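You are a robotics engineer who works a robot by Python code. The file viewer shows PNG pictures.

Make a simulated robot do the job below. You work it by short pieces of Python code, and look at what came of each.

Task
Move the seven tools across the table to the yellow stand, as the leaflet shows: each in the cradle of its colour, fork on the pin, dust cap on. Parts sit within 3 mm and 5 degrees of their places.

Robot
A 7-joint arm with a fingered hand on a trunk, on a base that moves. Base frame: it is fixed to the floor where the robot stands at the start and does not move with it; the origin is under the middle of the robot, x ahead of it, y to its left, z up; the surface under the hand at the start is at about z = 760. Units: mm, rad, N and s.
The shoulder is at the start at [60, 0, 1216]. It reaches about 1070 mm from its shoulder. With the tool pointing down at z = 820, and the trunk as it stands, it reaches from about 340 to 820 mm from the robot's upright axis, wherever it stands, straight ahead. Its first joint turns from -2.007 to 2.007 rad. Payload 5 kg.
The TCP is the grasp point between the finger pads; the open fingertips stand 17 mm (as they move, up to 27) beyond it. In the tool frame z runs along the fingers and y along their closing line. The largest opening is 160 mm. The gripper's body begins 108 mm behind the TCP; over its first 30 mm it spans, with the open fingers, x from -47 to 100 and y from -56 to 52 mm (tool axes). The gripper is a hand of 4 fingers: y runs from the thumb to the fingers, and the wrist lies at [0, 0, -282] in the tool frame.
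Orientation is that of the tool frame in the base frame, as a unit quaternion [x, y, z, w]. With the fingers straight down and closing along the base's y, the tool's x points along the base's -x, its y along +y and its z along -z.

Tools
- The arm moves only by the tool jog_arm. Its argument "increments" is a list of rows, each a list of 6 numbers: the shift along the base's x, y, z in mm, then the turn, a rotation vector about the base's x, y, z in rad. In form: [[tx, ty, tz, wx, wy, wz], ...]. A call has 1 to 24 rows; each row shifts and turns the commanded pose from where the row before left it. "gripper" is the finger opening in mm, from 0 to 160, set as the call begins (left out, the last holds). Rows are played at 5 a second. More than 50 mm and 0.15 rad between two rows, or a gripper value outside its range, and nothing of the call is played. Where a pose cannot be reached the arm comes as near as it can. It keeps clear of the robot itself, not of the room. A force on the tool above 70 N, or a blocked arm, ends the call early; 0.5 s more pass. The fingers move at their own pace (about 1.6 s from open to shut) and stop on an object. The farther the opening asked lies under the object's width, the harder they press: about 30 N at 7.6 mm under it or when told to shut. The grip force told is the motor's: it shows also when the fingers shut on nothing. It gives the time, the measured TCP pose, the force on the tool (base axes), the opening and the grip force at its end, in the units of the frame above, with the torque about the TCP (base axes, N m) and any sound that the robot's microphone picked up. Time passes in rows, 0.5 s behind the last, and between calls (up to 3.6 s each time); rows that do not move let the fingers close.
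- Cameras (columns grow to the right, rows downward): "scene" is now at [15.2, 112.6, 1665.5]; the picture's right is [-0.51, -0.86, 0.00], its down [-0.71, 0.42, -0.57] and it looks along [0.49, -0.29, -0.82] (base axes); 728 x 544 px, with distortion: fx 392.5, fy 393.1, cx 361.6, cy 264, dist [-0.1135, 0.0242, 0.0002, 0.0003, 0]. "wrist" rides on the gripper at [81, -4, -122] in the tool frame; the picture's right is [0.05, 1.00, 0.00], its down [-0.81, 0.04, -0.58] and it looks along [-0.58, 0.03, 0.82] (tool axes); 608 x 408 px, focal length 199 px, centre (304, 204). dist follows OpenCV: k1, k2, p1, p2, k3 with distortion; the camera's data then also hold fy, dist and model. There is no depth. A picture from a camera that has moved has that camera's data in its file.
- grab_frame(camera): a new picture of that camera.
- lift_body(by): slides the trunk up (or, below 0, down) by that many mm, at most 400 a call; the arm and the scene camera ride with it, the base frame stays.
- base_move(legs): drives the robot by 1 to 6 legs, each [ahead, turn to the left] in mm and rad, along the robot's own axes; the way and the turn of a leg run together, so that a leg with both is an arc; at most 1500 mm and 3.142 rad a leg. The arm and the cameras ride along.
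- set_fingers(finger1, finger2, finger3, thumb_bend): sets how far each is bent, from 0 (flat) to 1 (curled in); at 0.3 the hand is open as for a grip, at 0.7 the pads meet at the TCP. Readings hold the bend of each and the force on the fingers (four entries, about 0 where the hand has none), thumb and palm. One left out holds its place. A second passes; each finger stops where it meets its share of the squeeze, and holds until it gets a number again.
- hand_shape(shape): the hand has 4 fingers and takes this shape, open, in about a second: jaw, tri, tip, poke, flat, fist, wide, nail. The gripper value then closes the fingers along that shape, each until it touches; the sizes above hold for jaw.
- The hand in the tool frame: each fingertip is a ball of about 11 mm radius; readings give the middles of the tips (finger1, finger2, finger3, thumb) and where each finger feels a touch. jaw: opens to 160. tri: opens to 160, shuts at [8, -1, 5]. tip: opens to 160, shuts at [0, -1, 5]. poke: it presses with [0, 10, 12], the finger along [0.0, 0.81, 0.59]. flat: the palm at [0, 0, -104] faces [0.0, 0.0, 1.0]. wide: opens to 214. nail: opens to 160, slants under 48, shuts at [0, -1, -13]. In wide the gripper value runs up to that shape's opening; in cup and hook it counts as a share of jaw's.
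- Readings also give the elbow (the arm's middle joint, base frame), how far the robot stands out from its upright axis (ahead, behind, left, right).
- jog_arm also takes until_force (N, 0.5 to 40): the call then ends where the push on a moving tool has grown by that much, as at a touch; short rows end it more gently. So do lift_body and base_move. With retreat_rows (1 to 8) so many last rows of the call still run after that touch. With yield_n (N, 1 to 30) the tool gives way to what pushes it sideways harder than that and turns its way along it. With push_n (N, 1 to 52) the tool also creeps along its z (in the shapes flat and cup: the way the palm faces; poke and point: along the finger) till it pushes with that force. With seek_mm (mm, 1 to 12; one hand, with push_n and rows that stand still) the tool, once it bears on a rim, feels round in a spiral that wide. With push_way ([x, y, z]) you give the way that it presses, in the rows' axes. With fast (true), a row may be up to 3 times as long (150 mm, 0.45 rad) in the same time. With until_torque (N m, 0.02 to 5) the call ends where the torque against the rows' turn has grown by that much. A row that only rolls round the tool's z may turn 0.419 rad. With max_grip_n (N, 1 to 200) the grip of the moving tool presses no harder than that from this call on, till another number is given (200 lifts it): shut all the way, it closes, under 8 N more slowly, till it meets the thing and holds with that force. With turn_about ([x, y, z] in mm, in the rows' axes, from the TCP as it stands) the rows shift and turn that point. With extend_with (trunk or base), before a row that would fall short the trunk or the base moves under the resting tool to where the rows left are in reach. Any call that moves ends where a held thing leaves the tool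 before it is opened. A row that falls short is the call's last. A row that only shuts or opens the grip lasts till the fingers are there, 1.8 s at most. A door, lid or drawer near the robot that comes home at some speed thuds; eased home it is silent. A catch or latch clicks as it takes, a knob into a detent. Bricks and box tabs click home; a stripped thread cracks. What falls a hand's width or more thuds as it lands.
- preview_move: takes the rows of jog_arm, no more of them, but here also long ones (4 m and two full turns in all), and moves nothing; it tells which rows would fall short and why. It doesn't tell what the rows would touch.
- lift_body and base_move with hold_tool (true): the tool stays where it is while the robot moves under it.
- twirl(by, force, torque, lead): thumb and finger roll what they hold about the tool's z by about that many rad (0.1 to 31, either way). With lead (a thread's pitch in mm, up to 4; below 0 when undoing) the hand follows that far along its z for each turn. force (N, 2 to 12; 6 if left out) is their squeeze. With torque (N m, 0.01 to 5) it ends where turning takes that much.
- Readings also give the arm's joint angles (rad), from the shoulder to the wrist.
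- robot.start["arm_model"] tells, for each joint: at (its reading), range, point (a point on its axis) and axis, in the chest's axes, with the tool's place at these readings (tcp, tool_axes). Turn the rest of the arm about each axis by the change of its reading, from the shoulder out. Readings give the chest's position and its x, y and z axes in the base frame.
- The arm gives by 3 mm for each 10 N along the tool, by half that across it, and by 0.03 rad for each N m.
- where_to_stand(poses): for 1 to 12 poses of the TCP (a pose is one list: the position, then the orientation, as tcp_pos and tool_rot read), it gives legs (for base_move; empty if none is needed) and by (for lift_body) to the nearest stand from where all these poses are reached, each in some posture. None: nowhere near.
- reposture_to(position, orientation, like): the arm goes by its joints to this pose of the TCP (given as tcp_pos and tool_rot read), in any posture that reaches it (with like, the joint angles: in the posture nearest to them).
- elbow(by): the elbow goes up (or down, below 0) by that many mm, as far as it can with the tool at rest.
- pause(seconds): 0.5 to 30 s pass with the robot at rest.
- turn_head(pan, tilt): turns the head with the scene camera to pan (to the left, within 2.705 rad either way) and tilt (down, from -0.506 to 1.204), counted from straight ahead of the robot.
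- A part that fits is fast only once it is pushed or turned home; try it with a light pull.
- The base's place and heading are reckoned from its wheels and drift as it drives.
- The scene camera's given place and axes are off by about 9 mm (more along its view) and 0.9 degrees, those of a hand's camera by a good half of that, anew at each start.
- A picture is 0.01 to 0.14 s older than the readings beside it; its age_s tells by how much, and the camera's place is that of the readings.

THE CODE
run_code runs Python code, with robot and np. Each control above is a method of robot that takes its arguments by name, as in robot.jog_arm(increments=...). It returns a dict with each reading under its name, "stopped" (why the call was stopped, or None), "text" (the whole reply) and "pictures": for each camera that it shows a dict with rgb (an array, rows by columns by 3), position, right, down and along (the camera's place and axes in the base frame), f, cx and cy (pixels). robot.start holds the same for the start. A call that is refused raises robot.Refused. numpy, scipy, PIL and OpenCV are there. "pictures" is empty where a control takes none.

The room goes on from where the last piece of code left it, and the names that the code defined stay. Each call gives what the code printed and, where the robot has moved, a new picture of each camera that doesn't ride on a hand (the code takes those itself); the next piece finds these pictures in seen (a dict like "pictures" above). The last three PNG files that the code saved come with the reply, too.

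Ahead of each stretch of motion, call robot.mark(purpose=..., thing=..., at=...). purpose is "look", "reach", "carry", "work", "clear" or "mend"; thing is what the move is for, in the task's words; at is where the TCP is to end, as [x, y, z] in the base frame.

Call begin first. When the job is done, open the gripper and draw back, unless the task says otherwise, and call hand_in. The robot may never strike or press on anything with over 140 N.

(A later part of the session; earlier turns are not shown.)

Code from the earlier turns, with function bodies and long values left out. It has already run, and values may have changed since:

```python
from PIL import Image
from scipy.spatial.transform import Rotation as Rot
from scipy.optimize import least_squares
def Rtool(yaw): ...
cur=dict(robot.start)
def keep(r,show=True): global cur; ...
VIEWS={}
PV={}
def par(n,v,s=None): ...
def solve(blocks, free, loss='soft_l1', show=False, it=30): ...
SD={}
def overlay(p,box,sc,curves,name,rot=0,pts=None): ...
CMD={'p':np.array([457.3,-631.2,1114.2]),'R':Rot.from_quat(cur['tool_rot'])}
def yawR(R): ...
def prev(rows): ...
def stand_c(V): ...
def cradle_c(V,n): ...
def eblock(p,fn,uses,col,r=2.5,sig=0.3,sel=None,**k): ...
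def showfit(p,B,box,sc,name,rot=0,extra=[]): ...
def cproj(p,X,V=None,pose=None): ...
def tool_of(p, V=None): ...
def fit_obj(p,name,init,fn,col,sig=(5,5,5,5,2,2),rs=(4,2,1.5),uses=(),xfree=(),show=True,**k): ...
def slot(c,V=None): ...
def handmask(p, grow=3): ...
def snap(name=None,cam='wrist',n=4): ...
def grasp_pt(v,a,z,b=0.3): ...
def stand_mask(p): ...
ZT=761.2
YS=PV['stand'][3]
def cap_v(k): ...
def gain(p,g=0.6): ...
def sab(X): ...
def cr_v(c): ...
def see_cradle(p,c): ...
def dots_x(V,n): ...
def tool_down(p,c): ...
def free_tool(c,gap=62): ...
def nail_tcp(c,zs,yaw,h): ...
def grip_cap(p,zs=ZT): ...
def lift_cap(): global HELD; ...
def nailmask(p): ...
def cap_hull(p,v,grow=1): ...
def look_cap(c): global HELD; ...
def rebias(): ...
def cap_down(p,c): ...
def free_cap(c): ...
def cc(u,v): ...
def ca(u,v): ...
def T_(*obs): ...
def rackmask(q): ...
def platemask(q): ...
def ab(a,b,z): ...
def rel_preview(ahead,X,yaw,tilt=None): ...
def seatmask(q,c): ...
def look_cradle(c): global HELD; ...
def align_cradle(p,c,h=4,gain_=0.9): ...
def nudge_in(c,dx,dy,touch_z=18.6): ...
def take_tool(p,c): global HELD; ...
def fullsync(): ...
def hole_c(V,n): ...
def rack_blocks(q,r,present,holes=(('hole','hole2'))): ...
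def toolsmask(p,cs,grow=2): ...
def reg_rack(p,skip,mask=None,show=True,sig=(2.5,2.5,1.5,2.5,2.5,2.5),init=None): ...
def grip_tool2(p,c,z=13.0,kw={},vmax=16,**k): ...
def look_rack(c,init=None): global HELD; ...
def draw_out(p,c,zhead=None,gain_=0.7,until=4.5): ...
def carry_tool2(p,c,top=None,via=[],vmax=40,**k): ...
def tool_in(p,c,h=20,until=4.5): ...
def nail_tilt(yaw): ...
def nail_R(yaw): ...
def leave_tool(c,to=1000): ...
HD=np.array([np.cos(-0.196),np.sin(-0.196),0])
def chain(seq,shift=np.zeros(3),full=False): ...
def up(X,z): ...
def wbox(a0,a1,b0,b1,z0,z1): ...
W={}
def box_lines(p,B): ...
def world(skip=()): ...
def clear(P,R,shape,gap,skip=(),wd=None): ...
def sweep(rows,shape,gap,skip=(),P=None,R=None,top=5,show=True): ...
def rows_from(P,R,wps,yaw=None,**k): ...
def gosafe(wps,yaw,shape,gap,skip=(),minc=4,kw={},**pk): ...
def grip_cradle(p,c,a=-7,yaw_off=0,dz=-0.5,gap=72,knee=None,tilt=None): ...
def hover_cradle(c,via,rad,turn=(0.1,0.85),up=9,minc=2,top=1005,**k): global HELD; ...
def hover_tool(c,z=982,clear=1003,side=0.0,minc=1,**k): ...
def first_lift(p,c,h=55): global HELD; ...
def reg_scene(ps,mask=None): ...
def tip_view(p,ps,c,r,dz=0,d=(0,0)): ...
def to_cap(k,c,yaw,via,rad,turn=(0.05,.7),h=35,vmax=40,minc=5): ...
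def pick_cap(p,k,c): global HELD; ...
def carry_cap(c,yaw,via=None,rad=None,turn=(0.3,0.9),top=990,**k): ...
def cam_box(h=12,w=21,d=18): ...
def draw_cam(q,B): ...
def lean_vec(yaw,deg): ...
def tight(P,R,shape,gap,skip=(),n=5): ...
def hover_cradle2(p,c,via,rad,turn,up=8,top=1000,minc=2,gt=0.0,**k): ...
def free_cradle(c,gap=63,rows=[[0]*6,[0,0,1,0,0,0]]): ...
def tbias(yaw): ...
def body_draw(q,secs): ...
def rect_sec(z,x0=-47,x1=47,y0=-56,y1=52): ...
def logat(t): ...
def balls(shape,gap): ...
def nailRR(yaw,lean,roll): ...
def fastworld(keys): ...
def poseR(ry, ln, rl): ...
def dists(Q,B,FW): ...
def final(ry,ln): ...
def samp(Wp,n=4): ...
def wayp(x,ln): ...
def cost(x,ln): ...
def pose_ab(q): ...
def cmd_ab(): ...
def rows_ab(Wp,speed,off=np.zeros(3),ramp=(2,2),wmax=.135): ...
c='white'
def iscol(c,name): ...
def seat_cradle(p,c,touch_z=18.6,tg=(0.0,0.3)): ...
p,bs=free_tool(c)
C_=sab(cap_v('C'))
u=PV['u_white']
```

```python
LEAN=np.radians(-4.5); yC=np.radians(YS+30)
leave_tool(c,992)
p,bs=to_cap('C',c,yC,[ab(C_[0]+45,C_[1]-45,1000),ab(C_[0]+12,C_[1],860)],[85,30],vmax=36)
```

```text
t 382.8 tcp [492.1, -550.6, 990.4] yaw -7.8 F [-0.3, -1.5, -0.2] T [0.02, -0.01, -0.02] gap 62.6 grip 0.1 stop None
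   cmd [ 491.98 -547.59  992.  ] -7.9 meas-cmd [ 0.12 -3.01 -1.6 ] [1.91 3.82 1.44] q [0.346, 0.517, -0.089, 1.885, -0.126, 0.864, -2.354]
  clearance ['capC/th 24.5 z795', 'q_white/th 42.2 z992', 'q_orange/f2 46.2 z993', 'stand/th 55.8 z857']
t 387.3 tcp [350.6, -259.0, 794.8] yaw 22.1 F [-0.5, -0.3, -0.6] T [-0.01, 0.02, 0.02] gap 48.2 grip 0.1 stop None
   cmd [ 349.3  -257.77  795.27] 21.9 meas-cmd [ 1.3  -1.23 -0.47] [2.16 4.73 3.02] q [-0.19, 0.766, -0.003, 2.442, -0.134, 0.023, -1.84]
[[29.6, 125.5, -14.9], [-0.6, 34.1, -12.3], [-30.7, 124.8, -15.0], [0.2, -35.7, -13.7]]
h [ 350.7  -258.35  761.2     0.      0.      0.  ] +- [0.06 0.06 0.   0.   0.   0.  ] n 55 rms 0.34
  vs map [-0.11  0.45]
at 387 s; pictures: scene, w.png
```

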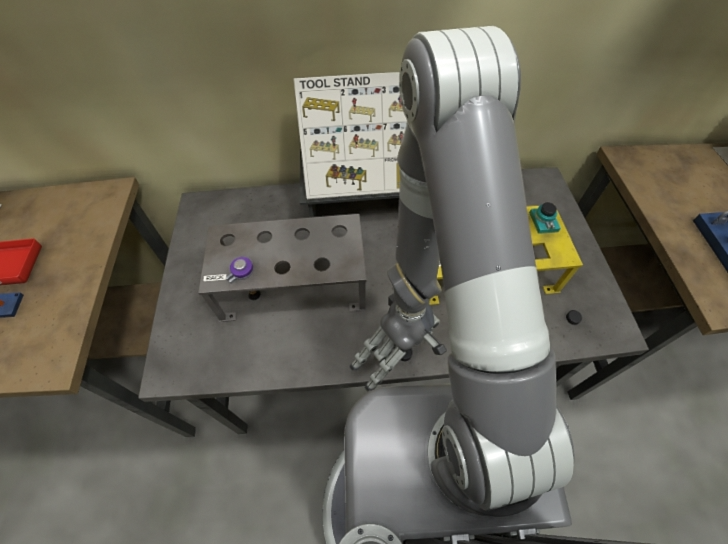

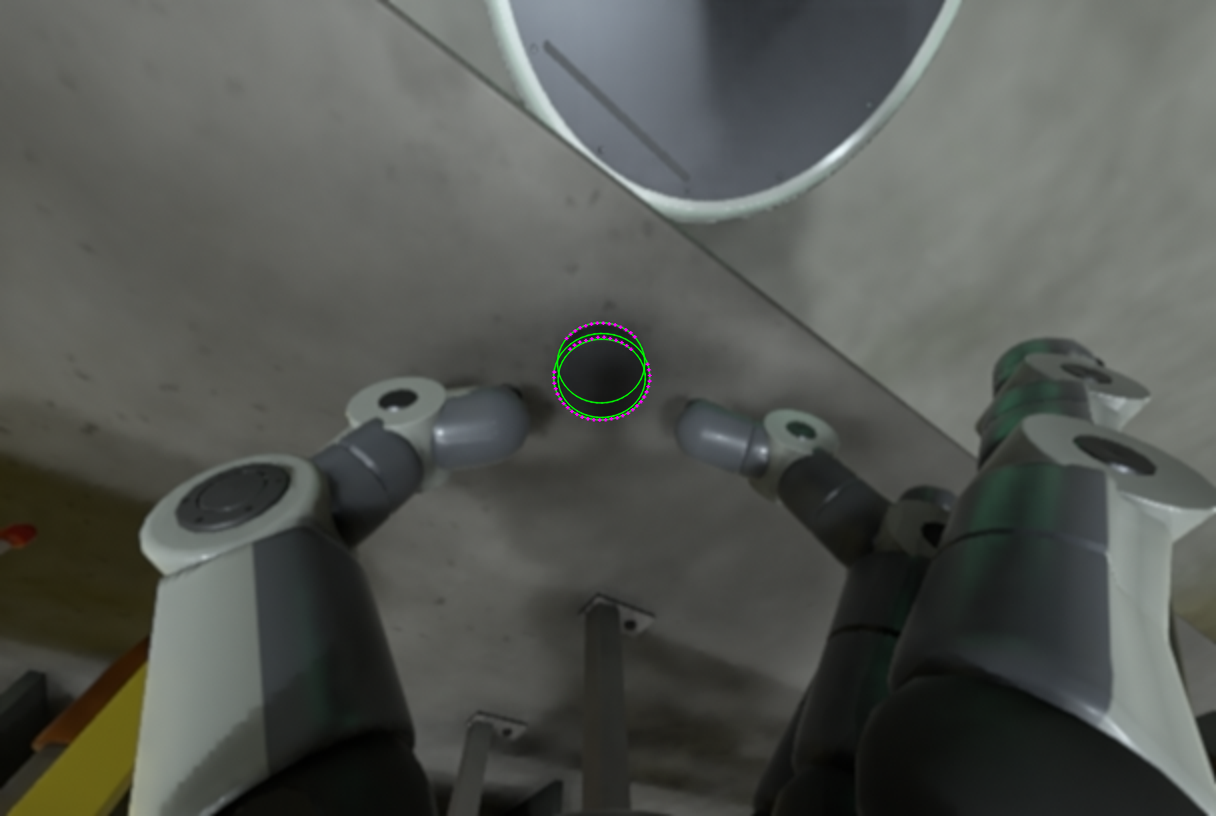

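```python
t=prev([[0,0,-5,0,0,0]]*8); assert 'every row' in t,t
p,bs=pick_cap(p,'C',c)
p,bs=carry_cap(c,np.radians(YS+65),via=[ab(C_[0]+12,C_[1]-5,860),ab(C_[0]+45,C_[1]-45,992)],rad=[30,75,30],turn=(.3,.88))
```

```text
down [348.3, -258.1, 759.2] [0.4, -0.8, 0.8] touched [None, None, None, [-8.9, -28.7, -0.9]]
  shut [348.4, -257.8, 758.3] [0.0, 1.6, 4.8] 34.9 [0.1, 4.2, 3.9, 0.0, 5.2, 0.0] 
  touch [None, [0.4, 18.2, -11.9], [-31.0, 116.7, 1.4], [1.4, -21.2, -11.0]] 
  tips [[29.9, 103.5, 1.7], [-0.1, 27.4, -11.8], [-30.0, 116.5, -6.6], [-0.2, -29.3, -14.8]]
h [ 350.3  -256.06  761.18    0.      2.51   -1.37] +- [0.16 0.12 0.22 0.   0.64 0.52] n 45 rms 0.33
  held [-1.31  0.01 -0.89]
t 393.1 tcp [347.9, -258.7, 794.3] yaw 22.1 F [0.2, 0.1, -0.4] T [0.02, 0.02, -0.05] gap 34.2 grip 5.6 stop None
   cmd [ 348.81 -256.81  795.3 ] 22.0 meas-cmd [-0.91 -1.89 -1.  ] [0.96 0.43 2.13] q [-0.199, 0.766, -0.007, 2.447, -0.148, 0.012, -1.815]
  touch [None, [-0.3, 19.2, -12.0], None, [1.7, -19.1, -14.4]] 
  tips [[30.4, 100.0, 3.7], [-0.1, 27.4, -11.8], [-29.5, 107.8, -0.4], [-0.2, -29.3, -14.8]] [0.0, 4.8, 0.1, 0.0, 4.7, 0.0]
h [ 350.65 -257.49  794.55   -0.04    3.28   -1.38] +- [0.19 0.13 0.24 0.   0.83 0.73] n 45 rms 0.23
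  held [-1.5   0.12 -0.66]
  clearance ['u_white/th 16.9 z952', 'q_green/th 23.9 z952', 'pin_white/f2 25.5 z952', 'u_green/th 29.8 z952']
t 396.8 tcp [493.8, -546.5, 951.2] yaw 57.1 F [-0.4, -0.7, -0.4] T [-0.02, -0.01, -0.01] gap 34.3 grip 6.6 stop None
   cmd [ 491.56 -547.07  952.76] 56.9 meas-cmd [ 2.24  0.57 -1.56] [1.94 4.85 2.83] q [0.724, 0.653, 0.461, 1.868, -0.754, 0.904, -2.957]
  touch [None, [0.3, 19.7, -11.5], None, [0.8, -18.8, -14.1]]
view [-0.06 -1.37  0.38  2.26  0.57  0.88] +- [0.14 0.09 0.14 0.82 1.41 1.11] n 41 rms 0.18
h [ 493.99 -545.82  951.95   35.15    2.07   -1.08] +- [0.13 0.18 0.24 0.   0.5  0.58] n 50 rms 0.43
u2 [ 492.15 -546.11  924.97   -8.47   -0.43    0.1 ] +- [0.09 0.15 0.19 0.26 0.1  0.1 ] n 38 rms 0.40 dots []
  held [-1.48  0.03 -0.84] touch mid [  0.55   0.45 -12.8 ] cap-stud [ 1.68 -0.11 26.95] [ 1.84  0.28 26.98]
at 397 s; pictures: scene, k.png
```

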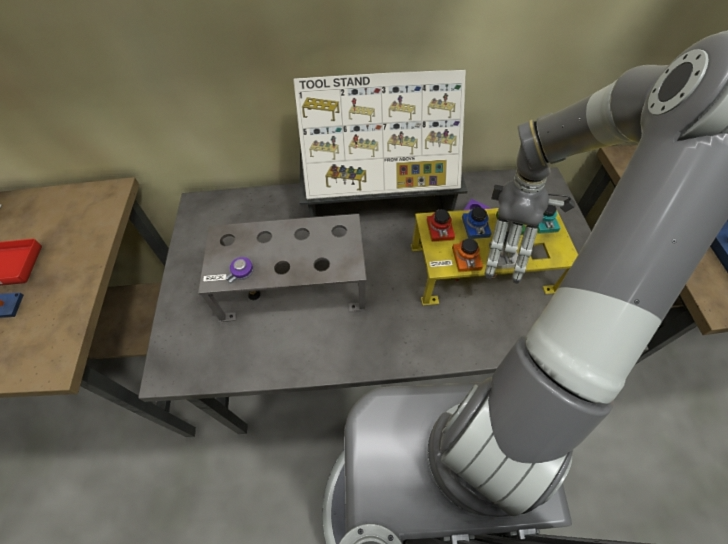

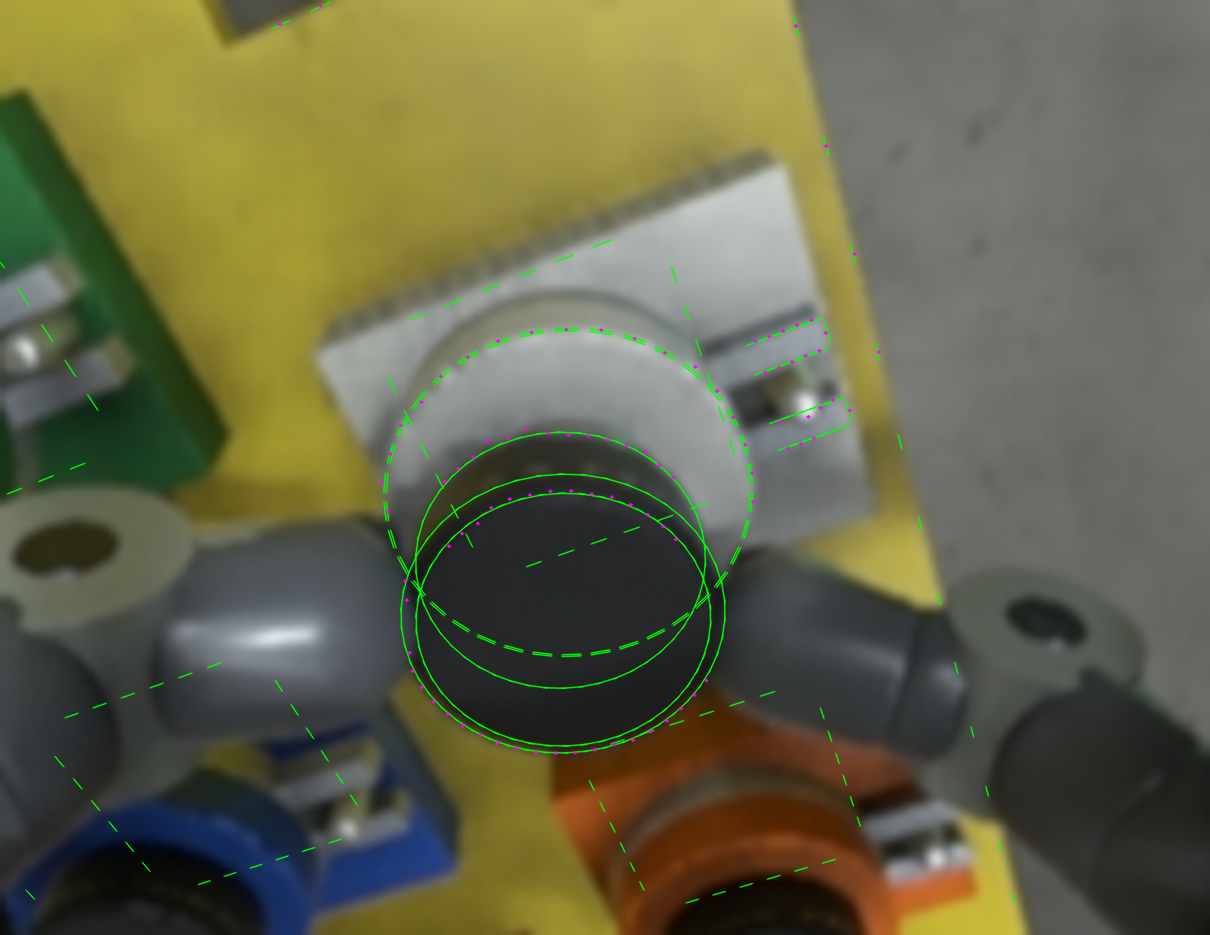

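```python
t=prev([[-1.3,0,-2,0,0,0],[0,0,-14,0,0,0],[0,0,45,0,0,0]]); assert 'every row' in t,t
PV['u2'][0]+=0.5
p,bs=cap_down(p,c)
p,bs=free_cap(c)
```

```text
down [490.3, -547.3, 935.5] [0.2, 0.1, 0.3] None
view [-1.   -1.06  0.24  1.02  0.42  2.17] +- [0.12 0.07 0.15 0.89 1.31 1.09] n 37 rms 0.20
h [ 492.83 -545.64  936.21   35.12    0.88   -2.48] +- [0.12 0.17 0.23 0.   0.48 0.61] n 52 rms 0.41
u2 [ 492.12 -546.29  925.01   -8.5    -0.42    0.11] +- [0.09 0.15 0.19 0.25 0.1  0.1 ] n 37 rms 0.28 dots []
  held [-1.7  -0.14 -0.72] touch mid [  0.45  -0.2  -13.05] cap-stud [ 0.52  0.07 11.21] [ 0.72  0.65 11.21]
  above collar -1.0
t 401.0 tcp [491.6, -547.7, 980.7] yaw 57.1 F [0.2, -0.2, -0.1] T [0.0, 0.02, 0.02] gap 47.7 grip 0.0 stop None
   cmd [ 490.12 -547.23  981.99] 56.9 meas-cmd [ 1.48 -0.47 -1.29] [0.18 3.9  2.91] q [0.75, 0.597, 0.485, 1.869, -0.731, 0.962, -3.009]
view [-1.68 -0.23  0.74  1.42  0.96  1.25] +- [0.18 0.12 0.16 0.85 1.59 0.99] n 52 rms 0.15
q_white [ 492.7  -545.96  936.28    0.     -0.36   -0.04] +- [0.17 0.2  0.35 0.   0.67 0.84] n 54 rms 0.19
u2 [ 492.11 -546.13  925.1    -8.75   -0.43    0.12] +- [0.1  0.16 0.26 0.29 0.1  0.1 ] n 42 rms 0.45 dots []
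  cap-tool [ 0.59  0.17 11.18] cap-slot [ 0.27 -1.31 35.06]
at 401 s; pictures: scene, k.png, q.png
```

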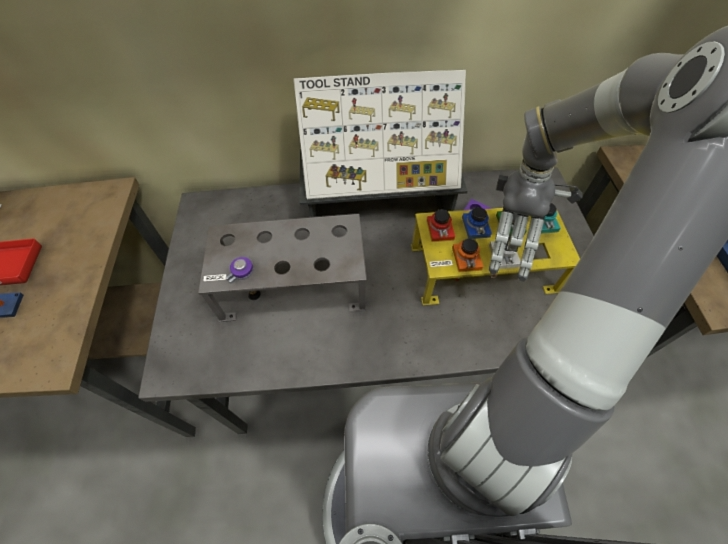

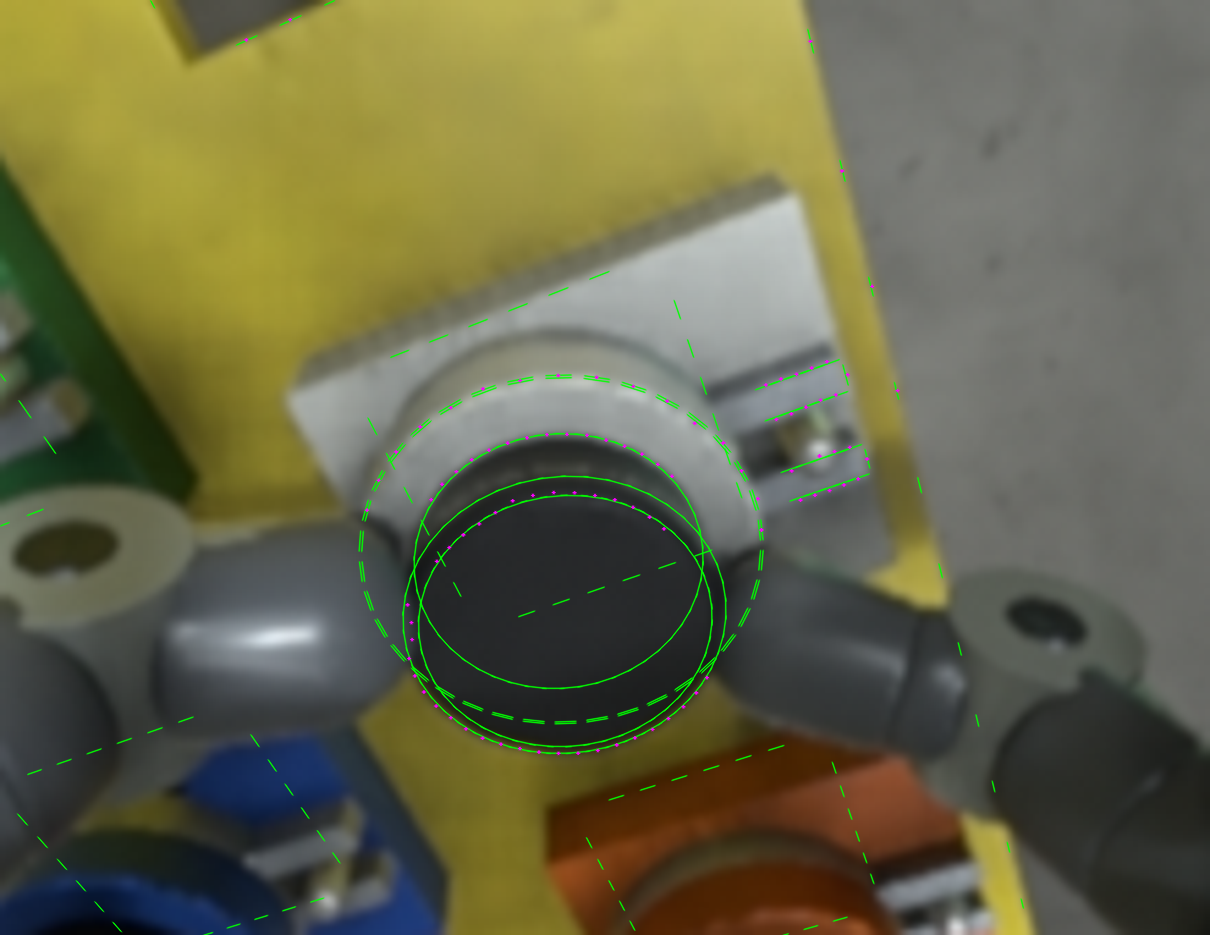

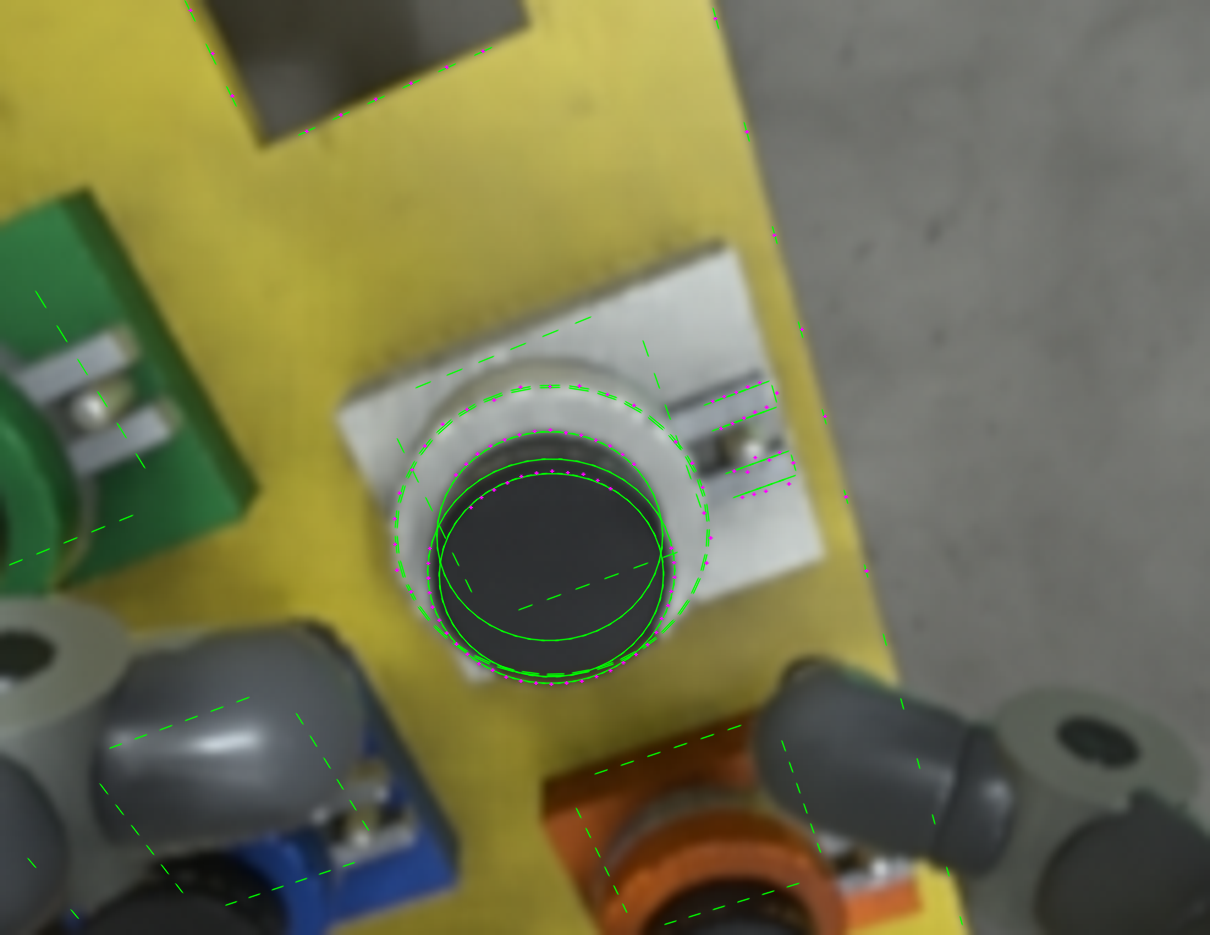

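```python
PV['u_white']=PV['u2'].copy(); LEAN=0.0
c='purple'; v=cr_v(c)
for off in (0,-180):
    y=np.radians(v[3]+off)
    for ln in (0,-3,3,-5,5):
        g=grasp_pt(v,-7,785.7); print(off,ln,tight(g,Rot.from_rotvec(lean_vec(y,ln))*Rtool(y),'jaw',70,('c_purple',),4))
for off in (0,-180):
  for fw in (0,30,60):
    y=v[3]+off; g=grasp_pt(v,-7,785.7); sh=-HD*fw
    print(off,fw,chain([(CMD['p']+[0,0,20],50),(up(g+[25,-25,0],1005)+sh,y),(g+sh+[10,-10,50],y),(g+sh,y),(up(g+[25,-25,0],1005)+sh,y),(up(slot(c),1000)+sh,YS+off),(up(slot(c),918)+sh,YS+off)])[:260])
```

```text
0 0 ['shelf/f3 -0.0', 'shelfR/f3 0.4', 'leaf0/body 23.1', 'stand/f1 27.1']
0 -3 ['shelf/f3 -2.6', 'shelfR/f3 -2.0', 'leaf0/body 17.9', 'leaf3/wrist 22.5']
0 3 ['shelfR/f3 3.0', 'shelf/f3 3.3', 'stand/f1 25.0', 'leaf0/f3 27.3']
0 -5 ['shelf/f3 -3.8', 'shelfR/f3 -3.5', 'leaf4/wrist 13.9', 'leaf0/body 14.5']
0 5 ['shelfR/f3 4.9', 'shelf/f3 5.8', 'stand/f1 23.1', 'leaf0/f3 29.2']
-180 0 ['shelf/cam -10.3', 'leaf0/cam 1.3', 'shelfR/cam 9.5', 'leaf1/cam 16.3']
-180 -3 ['shelf/cam -5.0', 'leaf0/cam 6.7', 'shelfR/cam 15.9', 'leaf1/cam 16.4']
-180 3 ['shelf/cam -14.9', 'leaf0/cam -3.8', 'shelfR/cam 3.0', 'leaf1/cam 18.1']
-180 -5 ['shelf/cam -1.0', 'leaf0/cam 10.3', 'leaf1/cam 17.4', 'shelfR/cam 20.2']
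-180 5 ['shelf/cam -18.1', 'leaf0/cam -6.9', 'shelfR/cam -1.3', 'leaf4/wrist 13.9']
0 0 would fall short: row 2, 3, 5 (row 2: joint 7 at its end (1 is at the shoulder); short by 52.0 mm and 0.017 rad; another posture of the arm reaches the last pose; with extend_with the robot looks for a place from which the rows are in reach)
0 30 would fall short: row 2, 5 (row 2: joint 7 at its end (1 is at the shoulder); short by 21.0 mm and 0.017 rad; another posture of the arm reaches the last pose; with extend_with the robot looks for a place from which the rows are in reach)
0 60 every row is in reach
-180 0 would fall short: row 3, 6 (row 3: the arm is stretched; short by 7.0 mm and 0.07 rad; another posture of the arm reaches the last pose; with extend_with the robot looks for a place from which the rows are in reach)
-180 30 every row is in reach
-180 60 every row is in reach
at 401 s; pictures: scene
```

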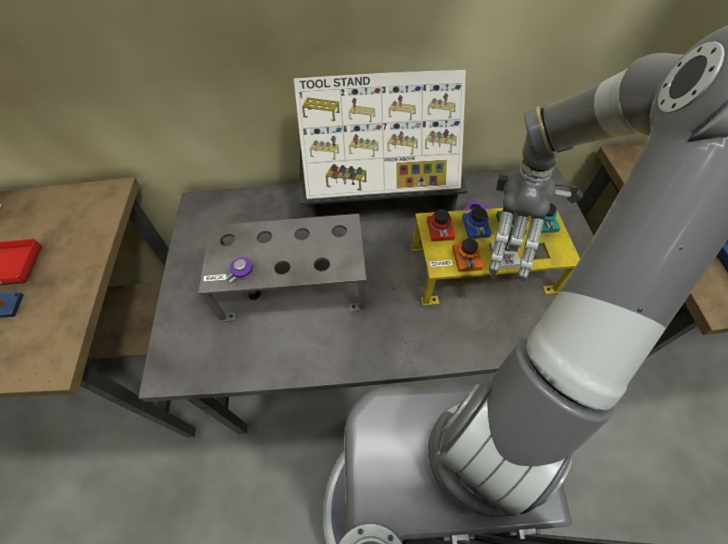

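```python
L_=[(k,np.round(v['tcp']).astype(int).tolist(),int(np.degrees(yawR(Rot.from_quat(v['quat']))))) for k,v in VIEWS.items() if v['cam']=='wrist' and 'quat' in v][-75:]
print([l for l in L_ if -75<l[2]<-60 or l[1][2]<800])
def show_shelf(ks,keys=('shelf','shelfR'),X=(165,45,860),h=110,sc=3.5):
    ims=[]
    for k in ks:
        q=VIEWS[k]; u,w=cproj(q,ab(*X)).astype(int); u=np.clip(u,h,608-h); w=np.clip(w,h,408-h)
        ims.append(overlay(gain(q,.55),(u-h,w-h,u+h,w+h),sc,sum([box_lines(q,W[k_]) for k_ in keys],[]),None)); print(k,(u-h,w-h))
    s=ims[0].width; im=Image.new('RGB',(s*2,s*((len(ims)+1)//2)))
    for i,a in enumerate(ims): im.paste(a,(s*(i%2),s*(i//2)))
    im.save('t.png')
show_shelf(['W92_','W94_','W119_','W121_'])
```

```text
[('W78_', [551, -106, 937], -63), ('W79_', [549, -108, 987], -63), ('W81_', [549, -107, 1046], -63), ('W89_', [664, 220, 794], -97), ('W90_', [664, 222, 760], -98), ('W91_', [664, 222, 793], -98), ('W92_', [577, -605, 950], -68), ('W93_', [578, -603, 936], -68), ('W94_', [580, -603, 981], -68), ('W96_', [506, -588, 980], -68), ('W98_', [420, -156, 784], 90), ('W116_', [327, -620, 796], -7), ('W117_', [328, -617, 761], -7), ('W118_', [328, -621, 792], -7), ('W119_', [567, -696, 953], -68), ('W120_', [568, -699, 937], -68), ('W121_', [568, -697, 982], -68), ('W123_', [568, -290, 787], 78), ('W138_', [622, -310, 824], -71), ('W139_', [642, -328, 779], -65), ('W140_', [644, -327, 762], -65), ('W141_', [643, -328, 779], -65), ('W142_', [619, -309, 825], -71), ('W147_', [413, -18, 785], 106), ('W162_', [351, -259, 795], 22), ('W163_', [348, -258, 758], 22), ('W164_', [348, -259, 794], 22)]
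W92_ (np.int64(335), np.int64(26))
W94_ (np.int64(318), np.int64(17))
W119_ (np.int64(388), np.int64(0))
W121_ (np.int64(388), np.int64(0))
at 401 s; pictures: t.png
```

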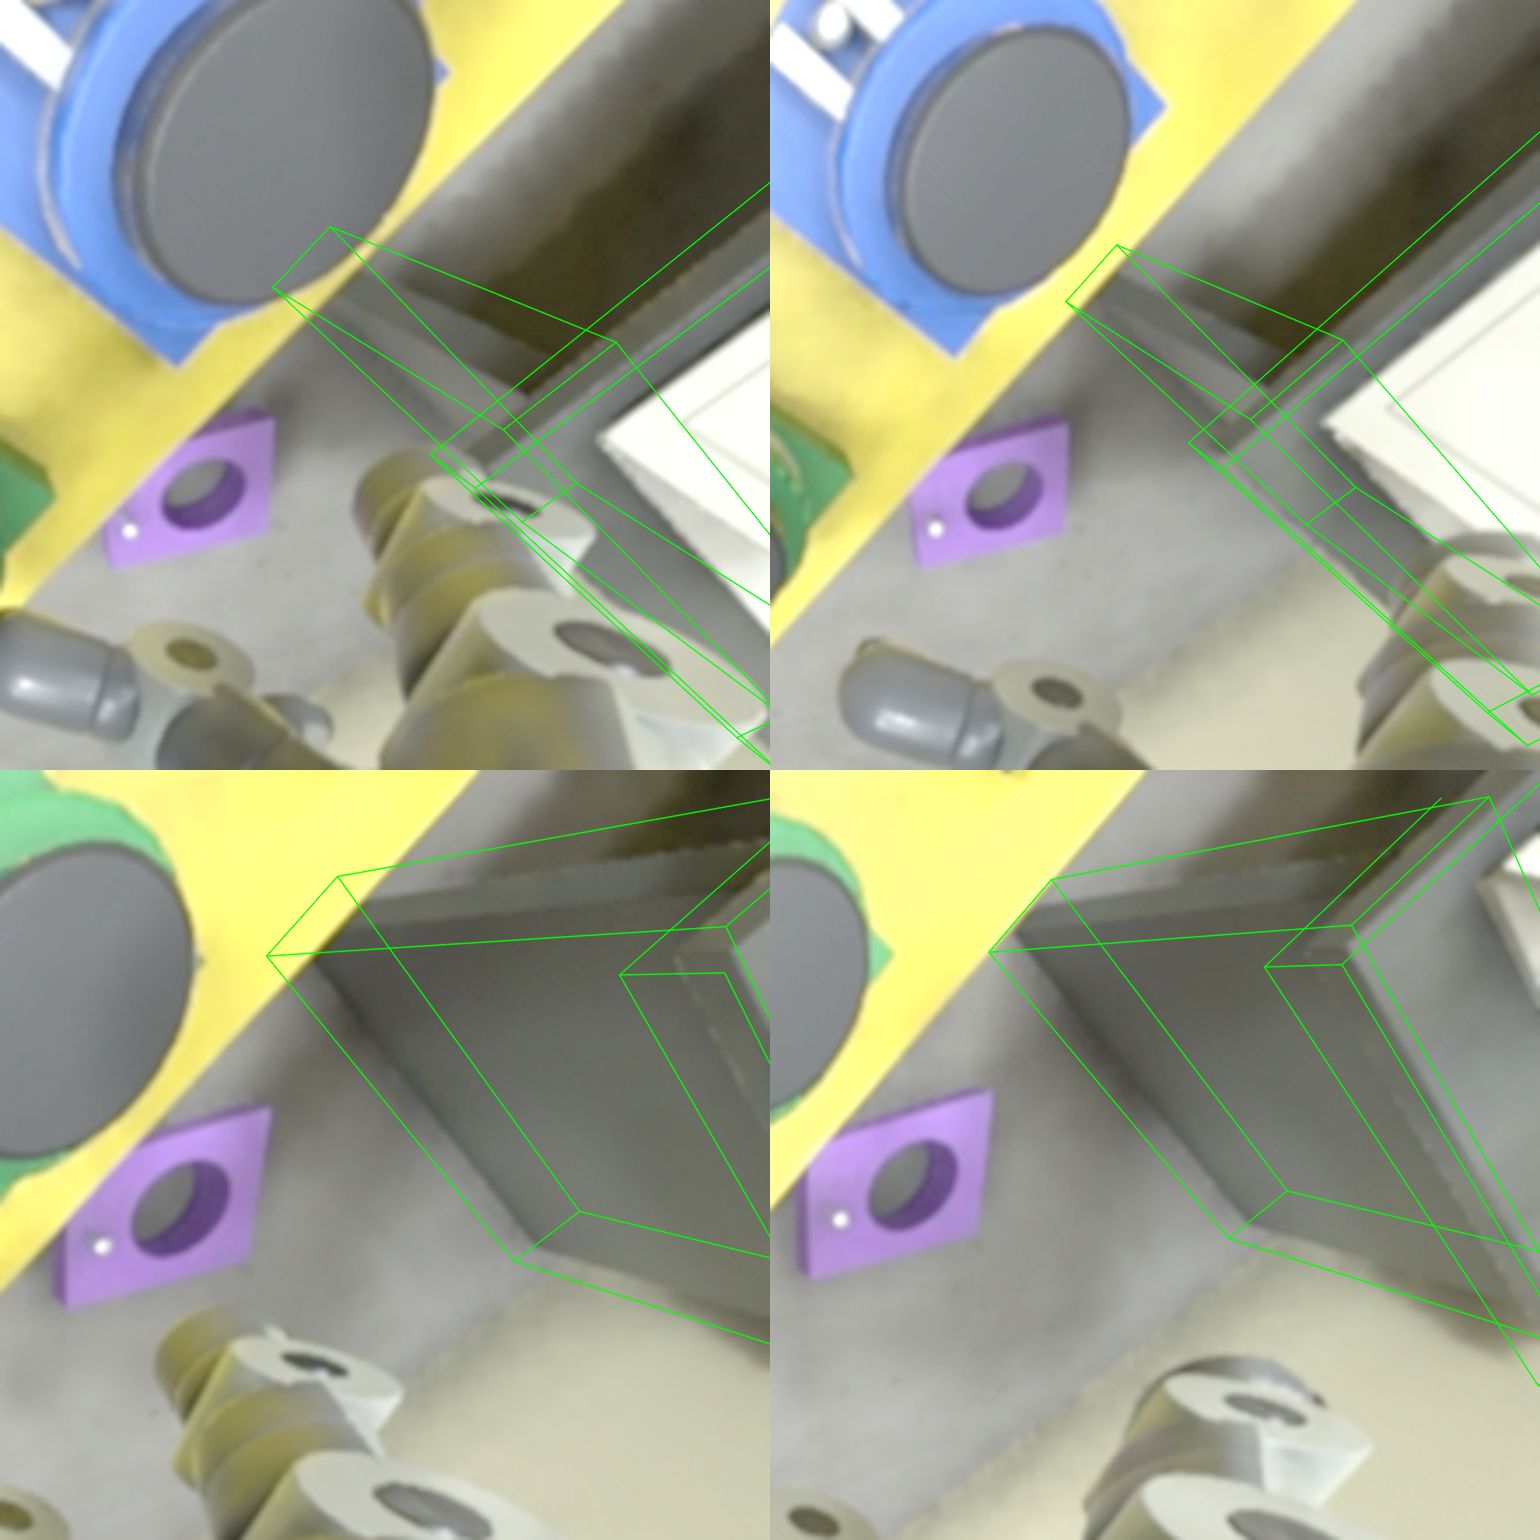

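```python
def tri_ab(obs,x0,fixz=None):
    f=lambda x:np.concatenate([cproj(VIEWS[k],ab(x[0],x[1],fixz or x[2]))-(np.array(uv)-.36) for k,uv in obs]+[[1e-3*(x[2]-x0[2])]])
    s=least_squares(f,x0); return s.x,s.fun
print('top',tri_ab([('W94_',(451.4,149.0)),('W119_',(597.4,52.3)),('W121_',(554.3,52.0))],[164,39,910]))
print('bot',tri_ab([('W94_',(445.1,144.7)),('W119_',(580.9,52.9)),('W121_',(540.9,52.3))],[164,39,900]))
print('panel front',tri_ab([('W121_',(457.4,45.7))],[175,60,760],760.5),'back',tri_ab([('W121_',(525.7,130.3)),('W119_',(541.7,136.3))],[360,60,760],760.5))
for k in ('W92_','W94_','W119_','W121_'):
    q=VIEWS[k]; fit_obj(q,'x',cr_v(c),cradle_c,c,sig=(4,4,.3,3,.05,.05),mask=handmask(q,1)|platemask(q),rs=(4,2,1.5)); print('  ',sab(PV['x']))
```

```text
top (array([164.6 ,  41.89, 908.35]), array([-1.05, -1.53,  0.74,  1.19, -0.01, -0.21, -0.  ]))
bot (array([163.49,  41.32, 899.55]), array([-0.95, -1.05,  0.13,  0.88,  0.62, -0.21, -0.  ]))
panel front (array([171.58,  61.07, 760.  ]), array([-0.,  0.,  0.])) back (array([372.5 ,  60.81, 760.  ]), array([-0.31, -0.21,  0.29,  0.21,  0.  ]))
x [ 736.63 -602.7   786.15   42.31   -0.     -0.  ] +- [0.23 0.12 0.28 0.39 0.05 0.05] n 55 rms 0.14
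   [ 202.01  -22.87 -115.06]
x [ 736.67 -603.01  786.08   41.93   -0.      0.  ] +- [0.21 0.12 0.28 0.39 0.05 0.05] n 59 rms 0.13
   [ 202.09  -23.17 -115.14]
x [ 736.68 -603.59  786.25   41.98    0.     -0.  ] +- [0.21 0.08 0.27 0.3  0.05 0.05] n 59 rms 0.09
   [ 202.18  -23.74 -114.97]
x [ 736.42 -603.4   786.21   41.92    0.     -0.  ] +- [0.19 0.08 0.27 0.29 0.05 0.05] n 63 rms 0.15
   [ 201.9   -23.59 -115.01]
at 401 s; pictures: none, as the robot has not moved
```

```python
W['shelf']=wbox(163.5,372,40.5,499,899,909); W['shelfR']=wbox(171,372,60,76,760,900)
for i in range(8): W['leaf%d'%i]=wbox(162+i*18.5,380,58,484,909+i*33,942+i*33)
yP=np.radians(v[3]); g=grasp_pt(v,-8,786.0); gs=sab(g); ry=v[3]-YS; print(gs,ry)
for ln in (0,2,3,4,5): print(ln,tight(g,Rot.from_rotvec(lean_vec(yP,ln))*Rtool(yP),'jaw',70,('c_purple',),4))
LP=4; RP=Rot.from_rotvec(lean_vec(yP,LP))*Rtool(yP); tl=lean_vec(yP,LP)
for (da,db) in ((0,-14),(0,-18),(4,-18),(-4,-18)):
    S0=ab(gs[0]+da,gs[1]+db-8,1000); H=ab(gs[0]+da*.6,gs[1]+db*.6,820)
    print(da,db); sweep(rows_from(S0,RP,[ab(gs[0]+da,gs[1]+db-4,850),H],yP,rad=20,tilt=tl),'jaw',72,P=S0,R=RP,top=4)
    sweep(rows_from(H,RP,[g+[0,0,16],g],yP,rad=10,vmax=8,tilt=tl),'jaw',70,skip=('c_purple',),P=H,R=RP,top=3)
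for fw in (60,75):
    sh=-HD*fw; print(fw,chain([(CMD['p']+[0,0,20],50),(ab(gs[0],gs[1]-26,1000)+sh,v[3],tl),(ab(gs[0],gs[1]-20,850)+sh,v[3],tl),(g+sh,v[3],tl),(ab(gs[0],gs[1]-26,1000)+sh,v[3],tl),(up(slot(c),1000)+sh,YS,lean_vec(np.radians(YS),LP)),(up(slot(c),918)+sh,YS,lean_vec(np.radians(YS),LP))])[:260])
```

```text
[ 196.37  -29.14 -115.22] 50.145764379229625
0 ['shelf/f3 5.6', 'shelfR/f3 9.3', 'leaf0/f3 25.7', 'stand/f1 26.4']
2 ['shelf/f3 7.4', 'shelfR/f3 11.0', 'stand/f1 25.0', 'leaf0/f3 27.6']
3 ['shelf/f3 8.4', 'shelfR/f3 11.9', 'stand/f1 24.3', 'leaf0/f3 28.5']
4 ['shelf/f3 9.5', 'shelfR/f3 12.8', 'stand/f1 23.3', 'leaf0/f3 29.6']
5 ['shelf/f3 10.6', 'shelfR/f3 13.8', 'stand/f1 22.4', 'leaf0/f3 30.6']
0 -14
  clearance ['shelf/f3 5.9 z836', 'stand/f1 9.4 z842', 'c_purple/f2 14.0 z820', 'shelfR/f3 21.0 z820']
  clearance ['shelf/f3 5.6 z812', 'shelfR/f3 12.8 z791', 'stand/f1 13.9 z817']
0 -18
  clearance ['shelf/f3 8.5 z819', 'stand/f1 9.4 z842', 'c_purple/f2 14.0 z819', 'shelfR/f3 23.3 z819']
  clearance ['shelf/f3 5.6 z802', 'shelfR/f3 12.8 z790', 'stand/f1 13.8 z818']
4 -18
  clearance ['shelf/f3 8.5 z820', 'stand/f1 12.6 z835', 'c_purple/f1 13.9 z820', 'shelfR/f3 23.0 z820']
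  clearance ['shelf/f3 5.6 z802', 'shelfR/f3 12.8 z790', 'stand/f1 15.9 z818']
-4 -18
  clearance ['stand/f1 5.9 z848', 'shelf/f3 8.5 z819', 'c_purple/f2 14.0 z819', 'shelfR/f3 23.8 z819']
  clearance ['shelf/f3 5.6 z802', 'stand/f1 11.7 z818', 'shelfR/f3 12.8 z790']
60 every row is in reach
75 every row is in reach
at 401 s; pictures: scene
```

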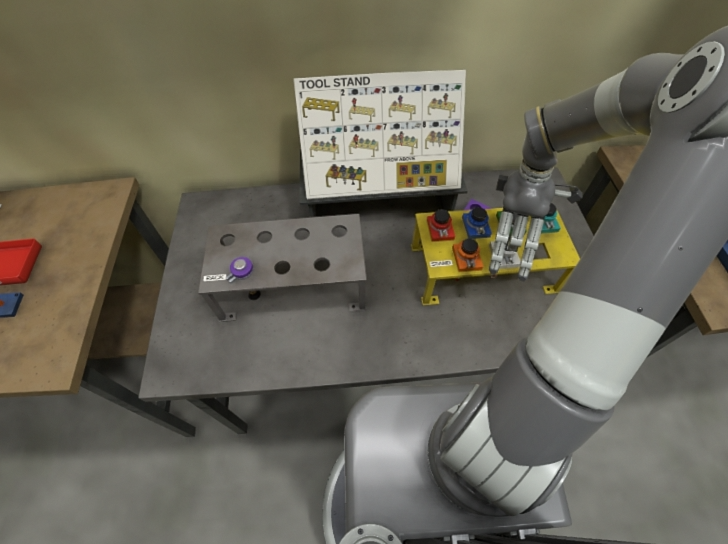

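```python
LP=3; tl=lean_vec(yP,LP)
print(tight(CMD['p']+HD*70,CMD['R'],'jaw',160,n=3)); sweep([[*(HD*70),0,0,0]],'nail',48,top=2)
robot.mark(purpose='reach',thing='purple cradle',at=list(g))
r=keep(robot.base_move(legs=[[70,0]])); print(r['robot x, y, heading'] if 'robot x, y, heading' in r else r['text']); assert not r['stopped']
keep(robot.hand_shape(shape='jaw')); fullsync()
p=snap(); par('n_'+p['name'],np.zeros(6),(4,4,1.5,2.5,2.5,4))
for rr in (6,4,2,1.5):
    b=eblock(p,stand_c,[],'yellow',rr,mask=stand_mask(p)); solve([b],['n_'+p['name']],it=6)
print(PV['n_'+p['name']],SD['n_'+p['name']],tool_of(p)[0]-p['tcp']); showfit(p,[b],(0,0,608,408),2,'w.png')
```

```text
['q_orange/f3 18.5', 'q_white/f1 19.0', 'u_orange/f3 29.1']
  clearance ['q_green/th 31.1 z981', 'q_white/f2 32.3 z981']
t 402.5 tcp [558.4, -561.4, 981.6] yaw 56.9 F [-0.6, 0.8, 0.8] T [-0.01, -0.04, -0.04] gap 47.7 grip 0.1 stop None
[71.3, -260.3, -0.196]
t 403.4 tcp [558.6, -561.5, 981.3] yaw 56.9 F [-0.1, -0.4, 0.3] T [-0.01, 0.02, -0.02] gap 159.1 grip 0.1 stop None
[ 0.47 -1.37  0.8   1.72 -0.26  0.4 ] [0.24 0.13 0.11 0.85 1.95 0.79] [0.67 0.15 0.06]
at 403 s; pictures: scene, w.png
```

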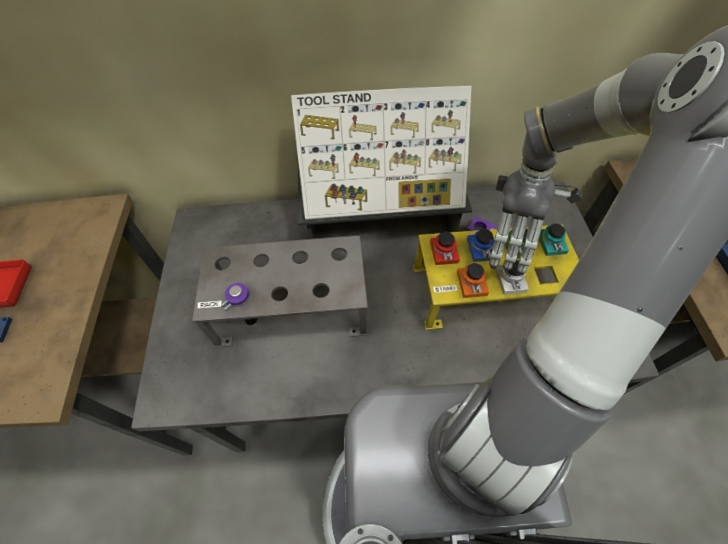

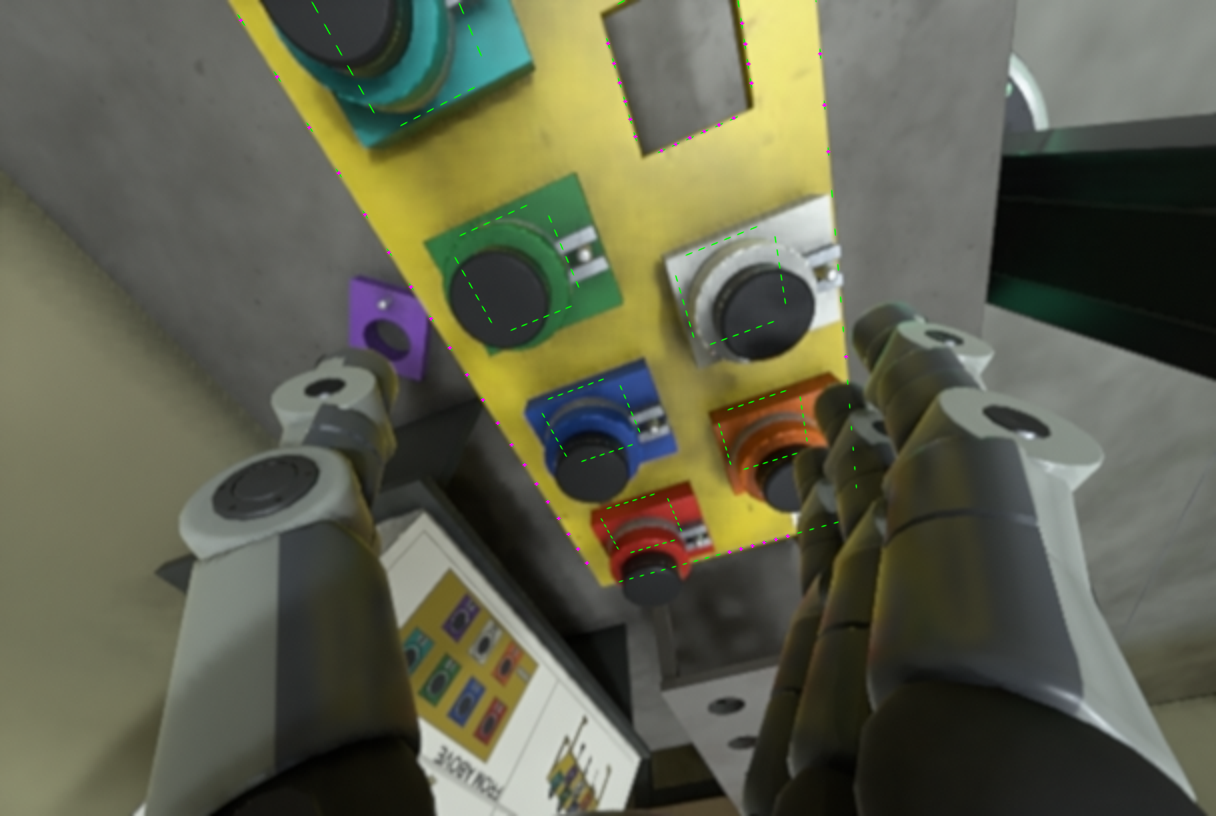

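```python
r=gosafe([ab(110,-45,995),ab(gs[0]+6,gs[1]-29,985),ab(gs[0]+5,gs[1]-24,850),ab(gs[0]+1,gs[1]-14,820)],yP,'jaw',72,rad=[30,40,14],turn=(0,.45),tilt=tl,vmax=32,kw=dict(gripper=72),minc=6)
p=snap(); bs=see_cradle(p,c); print(cur.get('touch')); showfit(p,bs,(0,0,608,408),2,'w.png',extra=sum([box_lines(p,W[k]) for k in ('shelf','shelfR','stand')],[]))
```

```text
clearance ['shelf/f3 10.8 z820', 'stand/f1 13.0 z834', 'c_purple/f2 14.0 z820', 'q_green/th 15.4 z982']
t 406.7 tcp [728.8, -620.5, 818.5] yaw 42.0 F [-0.1, 0.3, 0.7] T [-0.03, -0.03, 0.01] gap 71.6 grip 0.0 stop None
   cmd [ 729.17 -622.11  820.  ] 42.0 meas-cmd [-0.37  1.61 -1.5 ] [ 2.73  1.97 -0.21] q [0.593, 1.218, 0.442, 1.136, -0.75, 1.019, -2.889]
h [ 735.92 -602.16  787.73   42.22    0.01   -0.01] +- [0.1  0.11 0.21 0.18 0.05 0.05] n 59 rms 0.15
  vs map [-0.38  0.82  1.52  0.22]
None
at 407 s; pictures: scene, w.png
```

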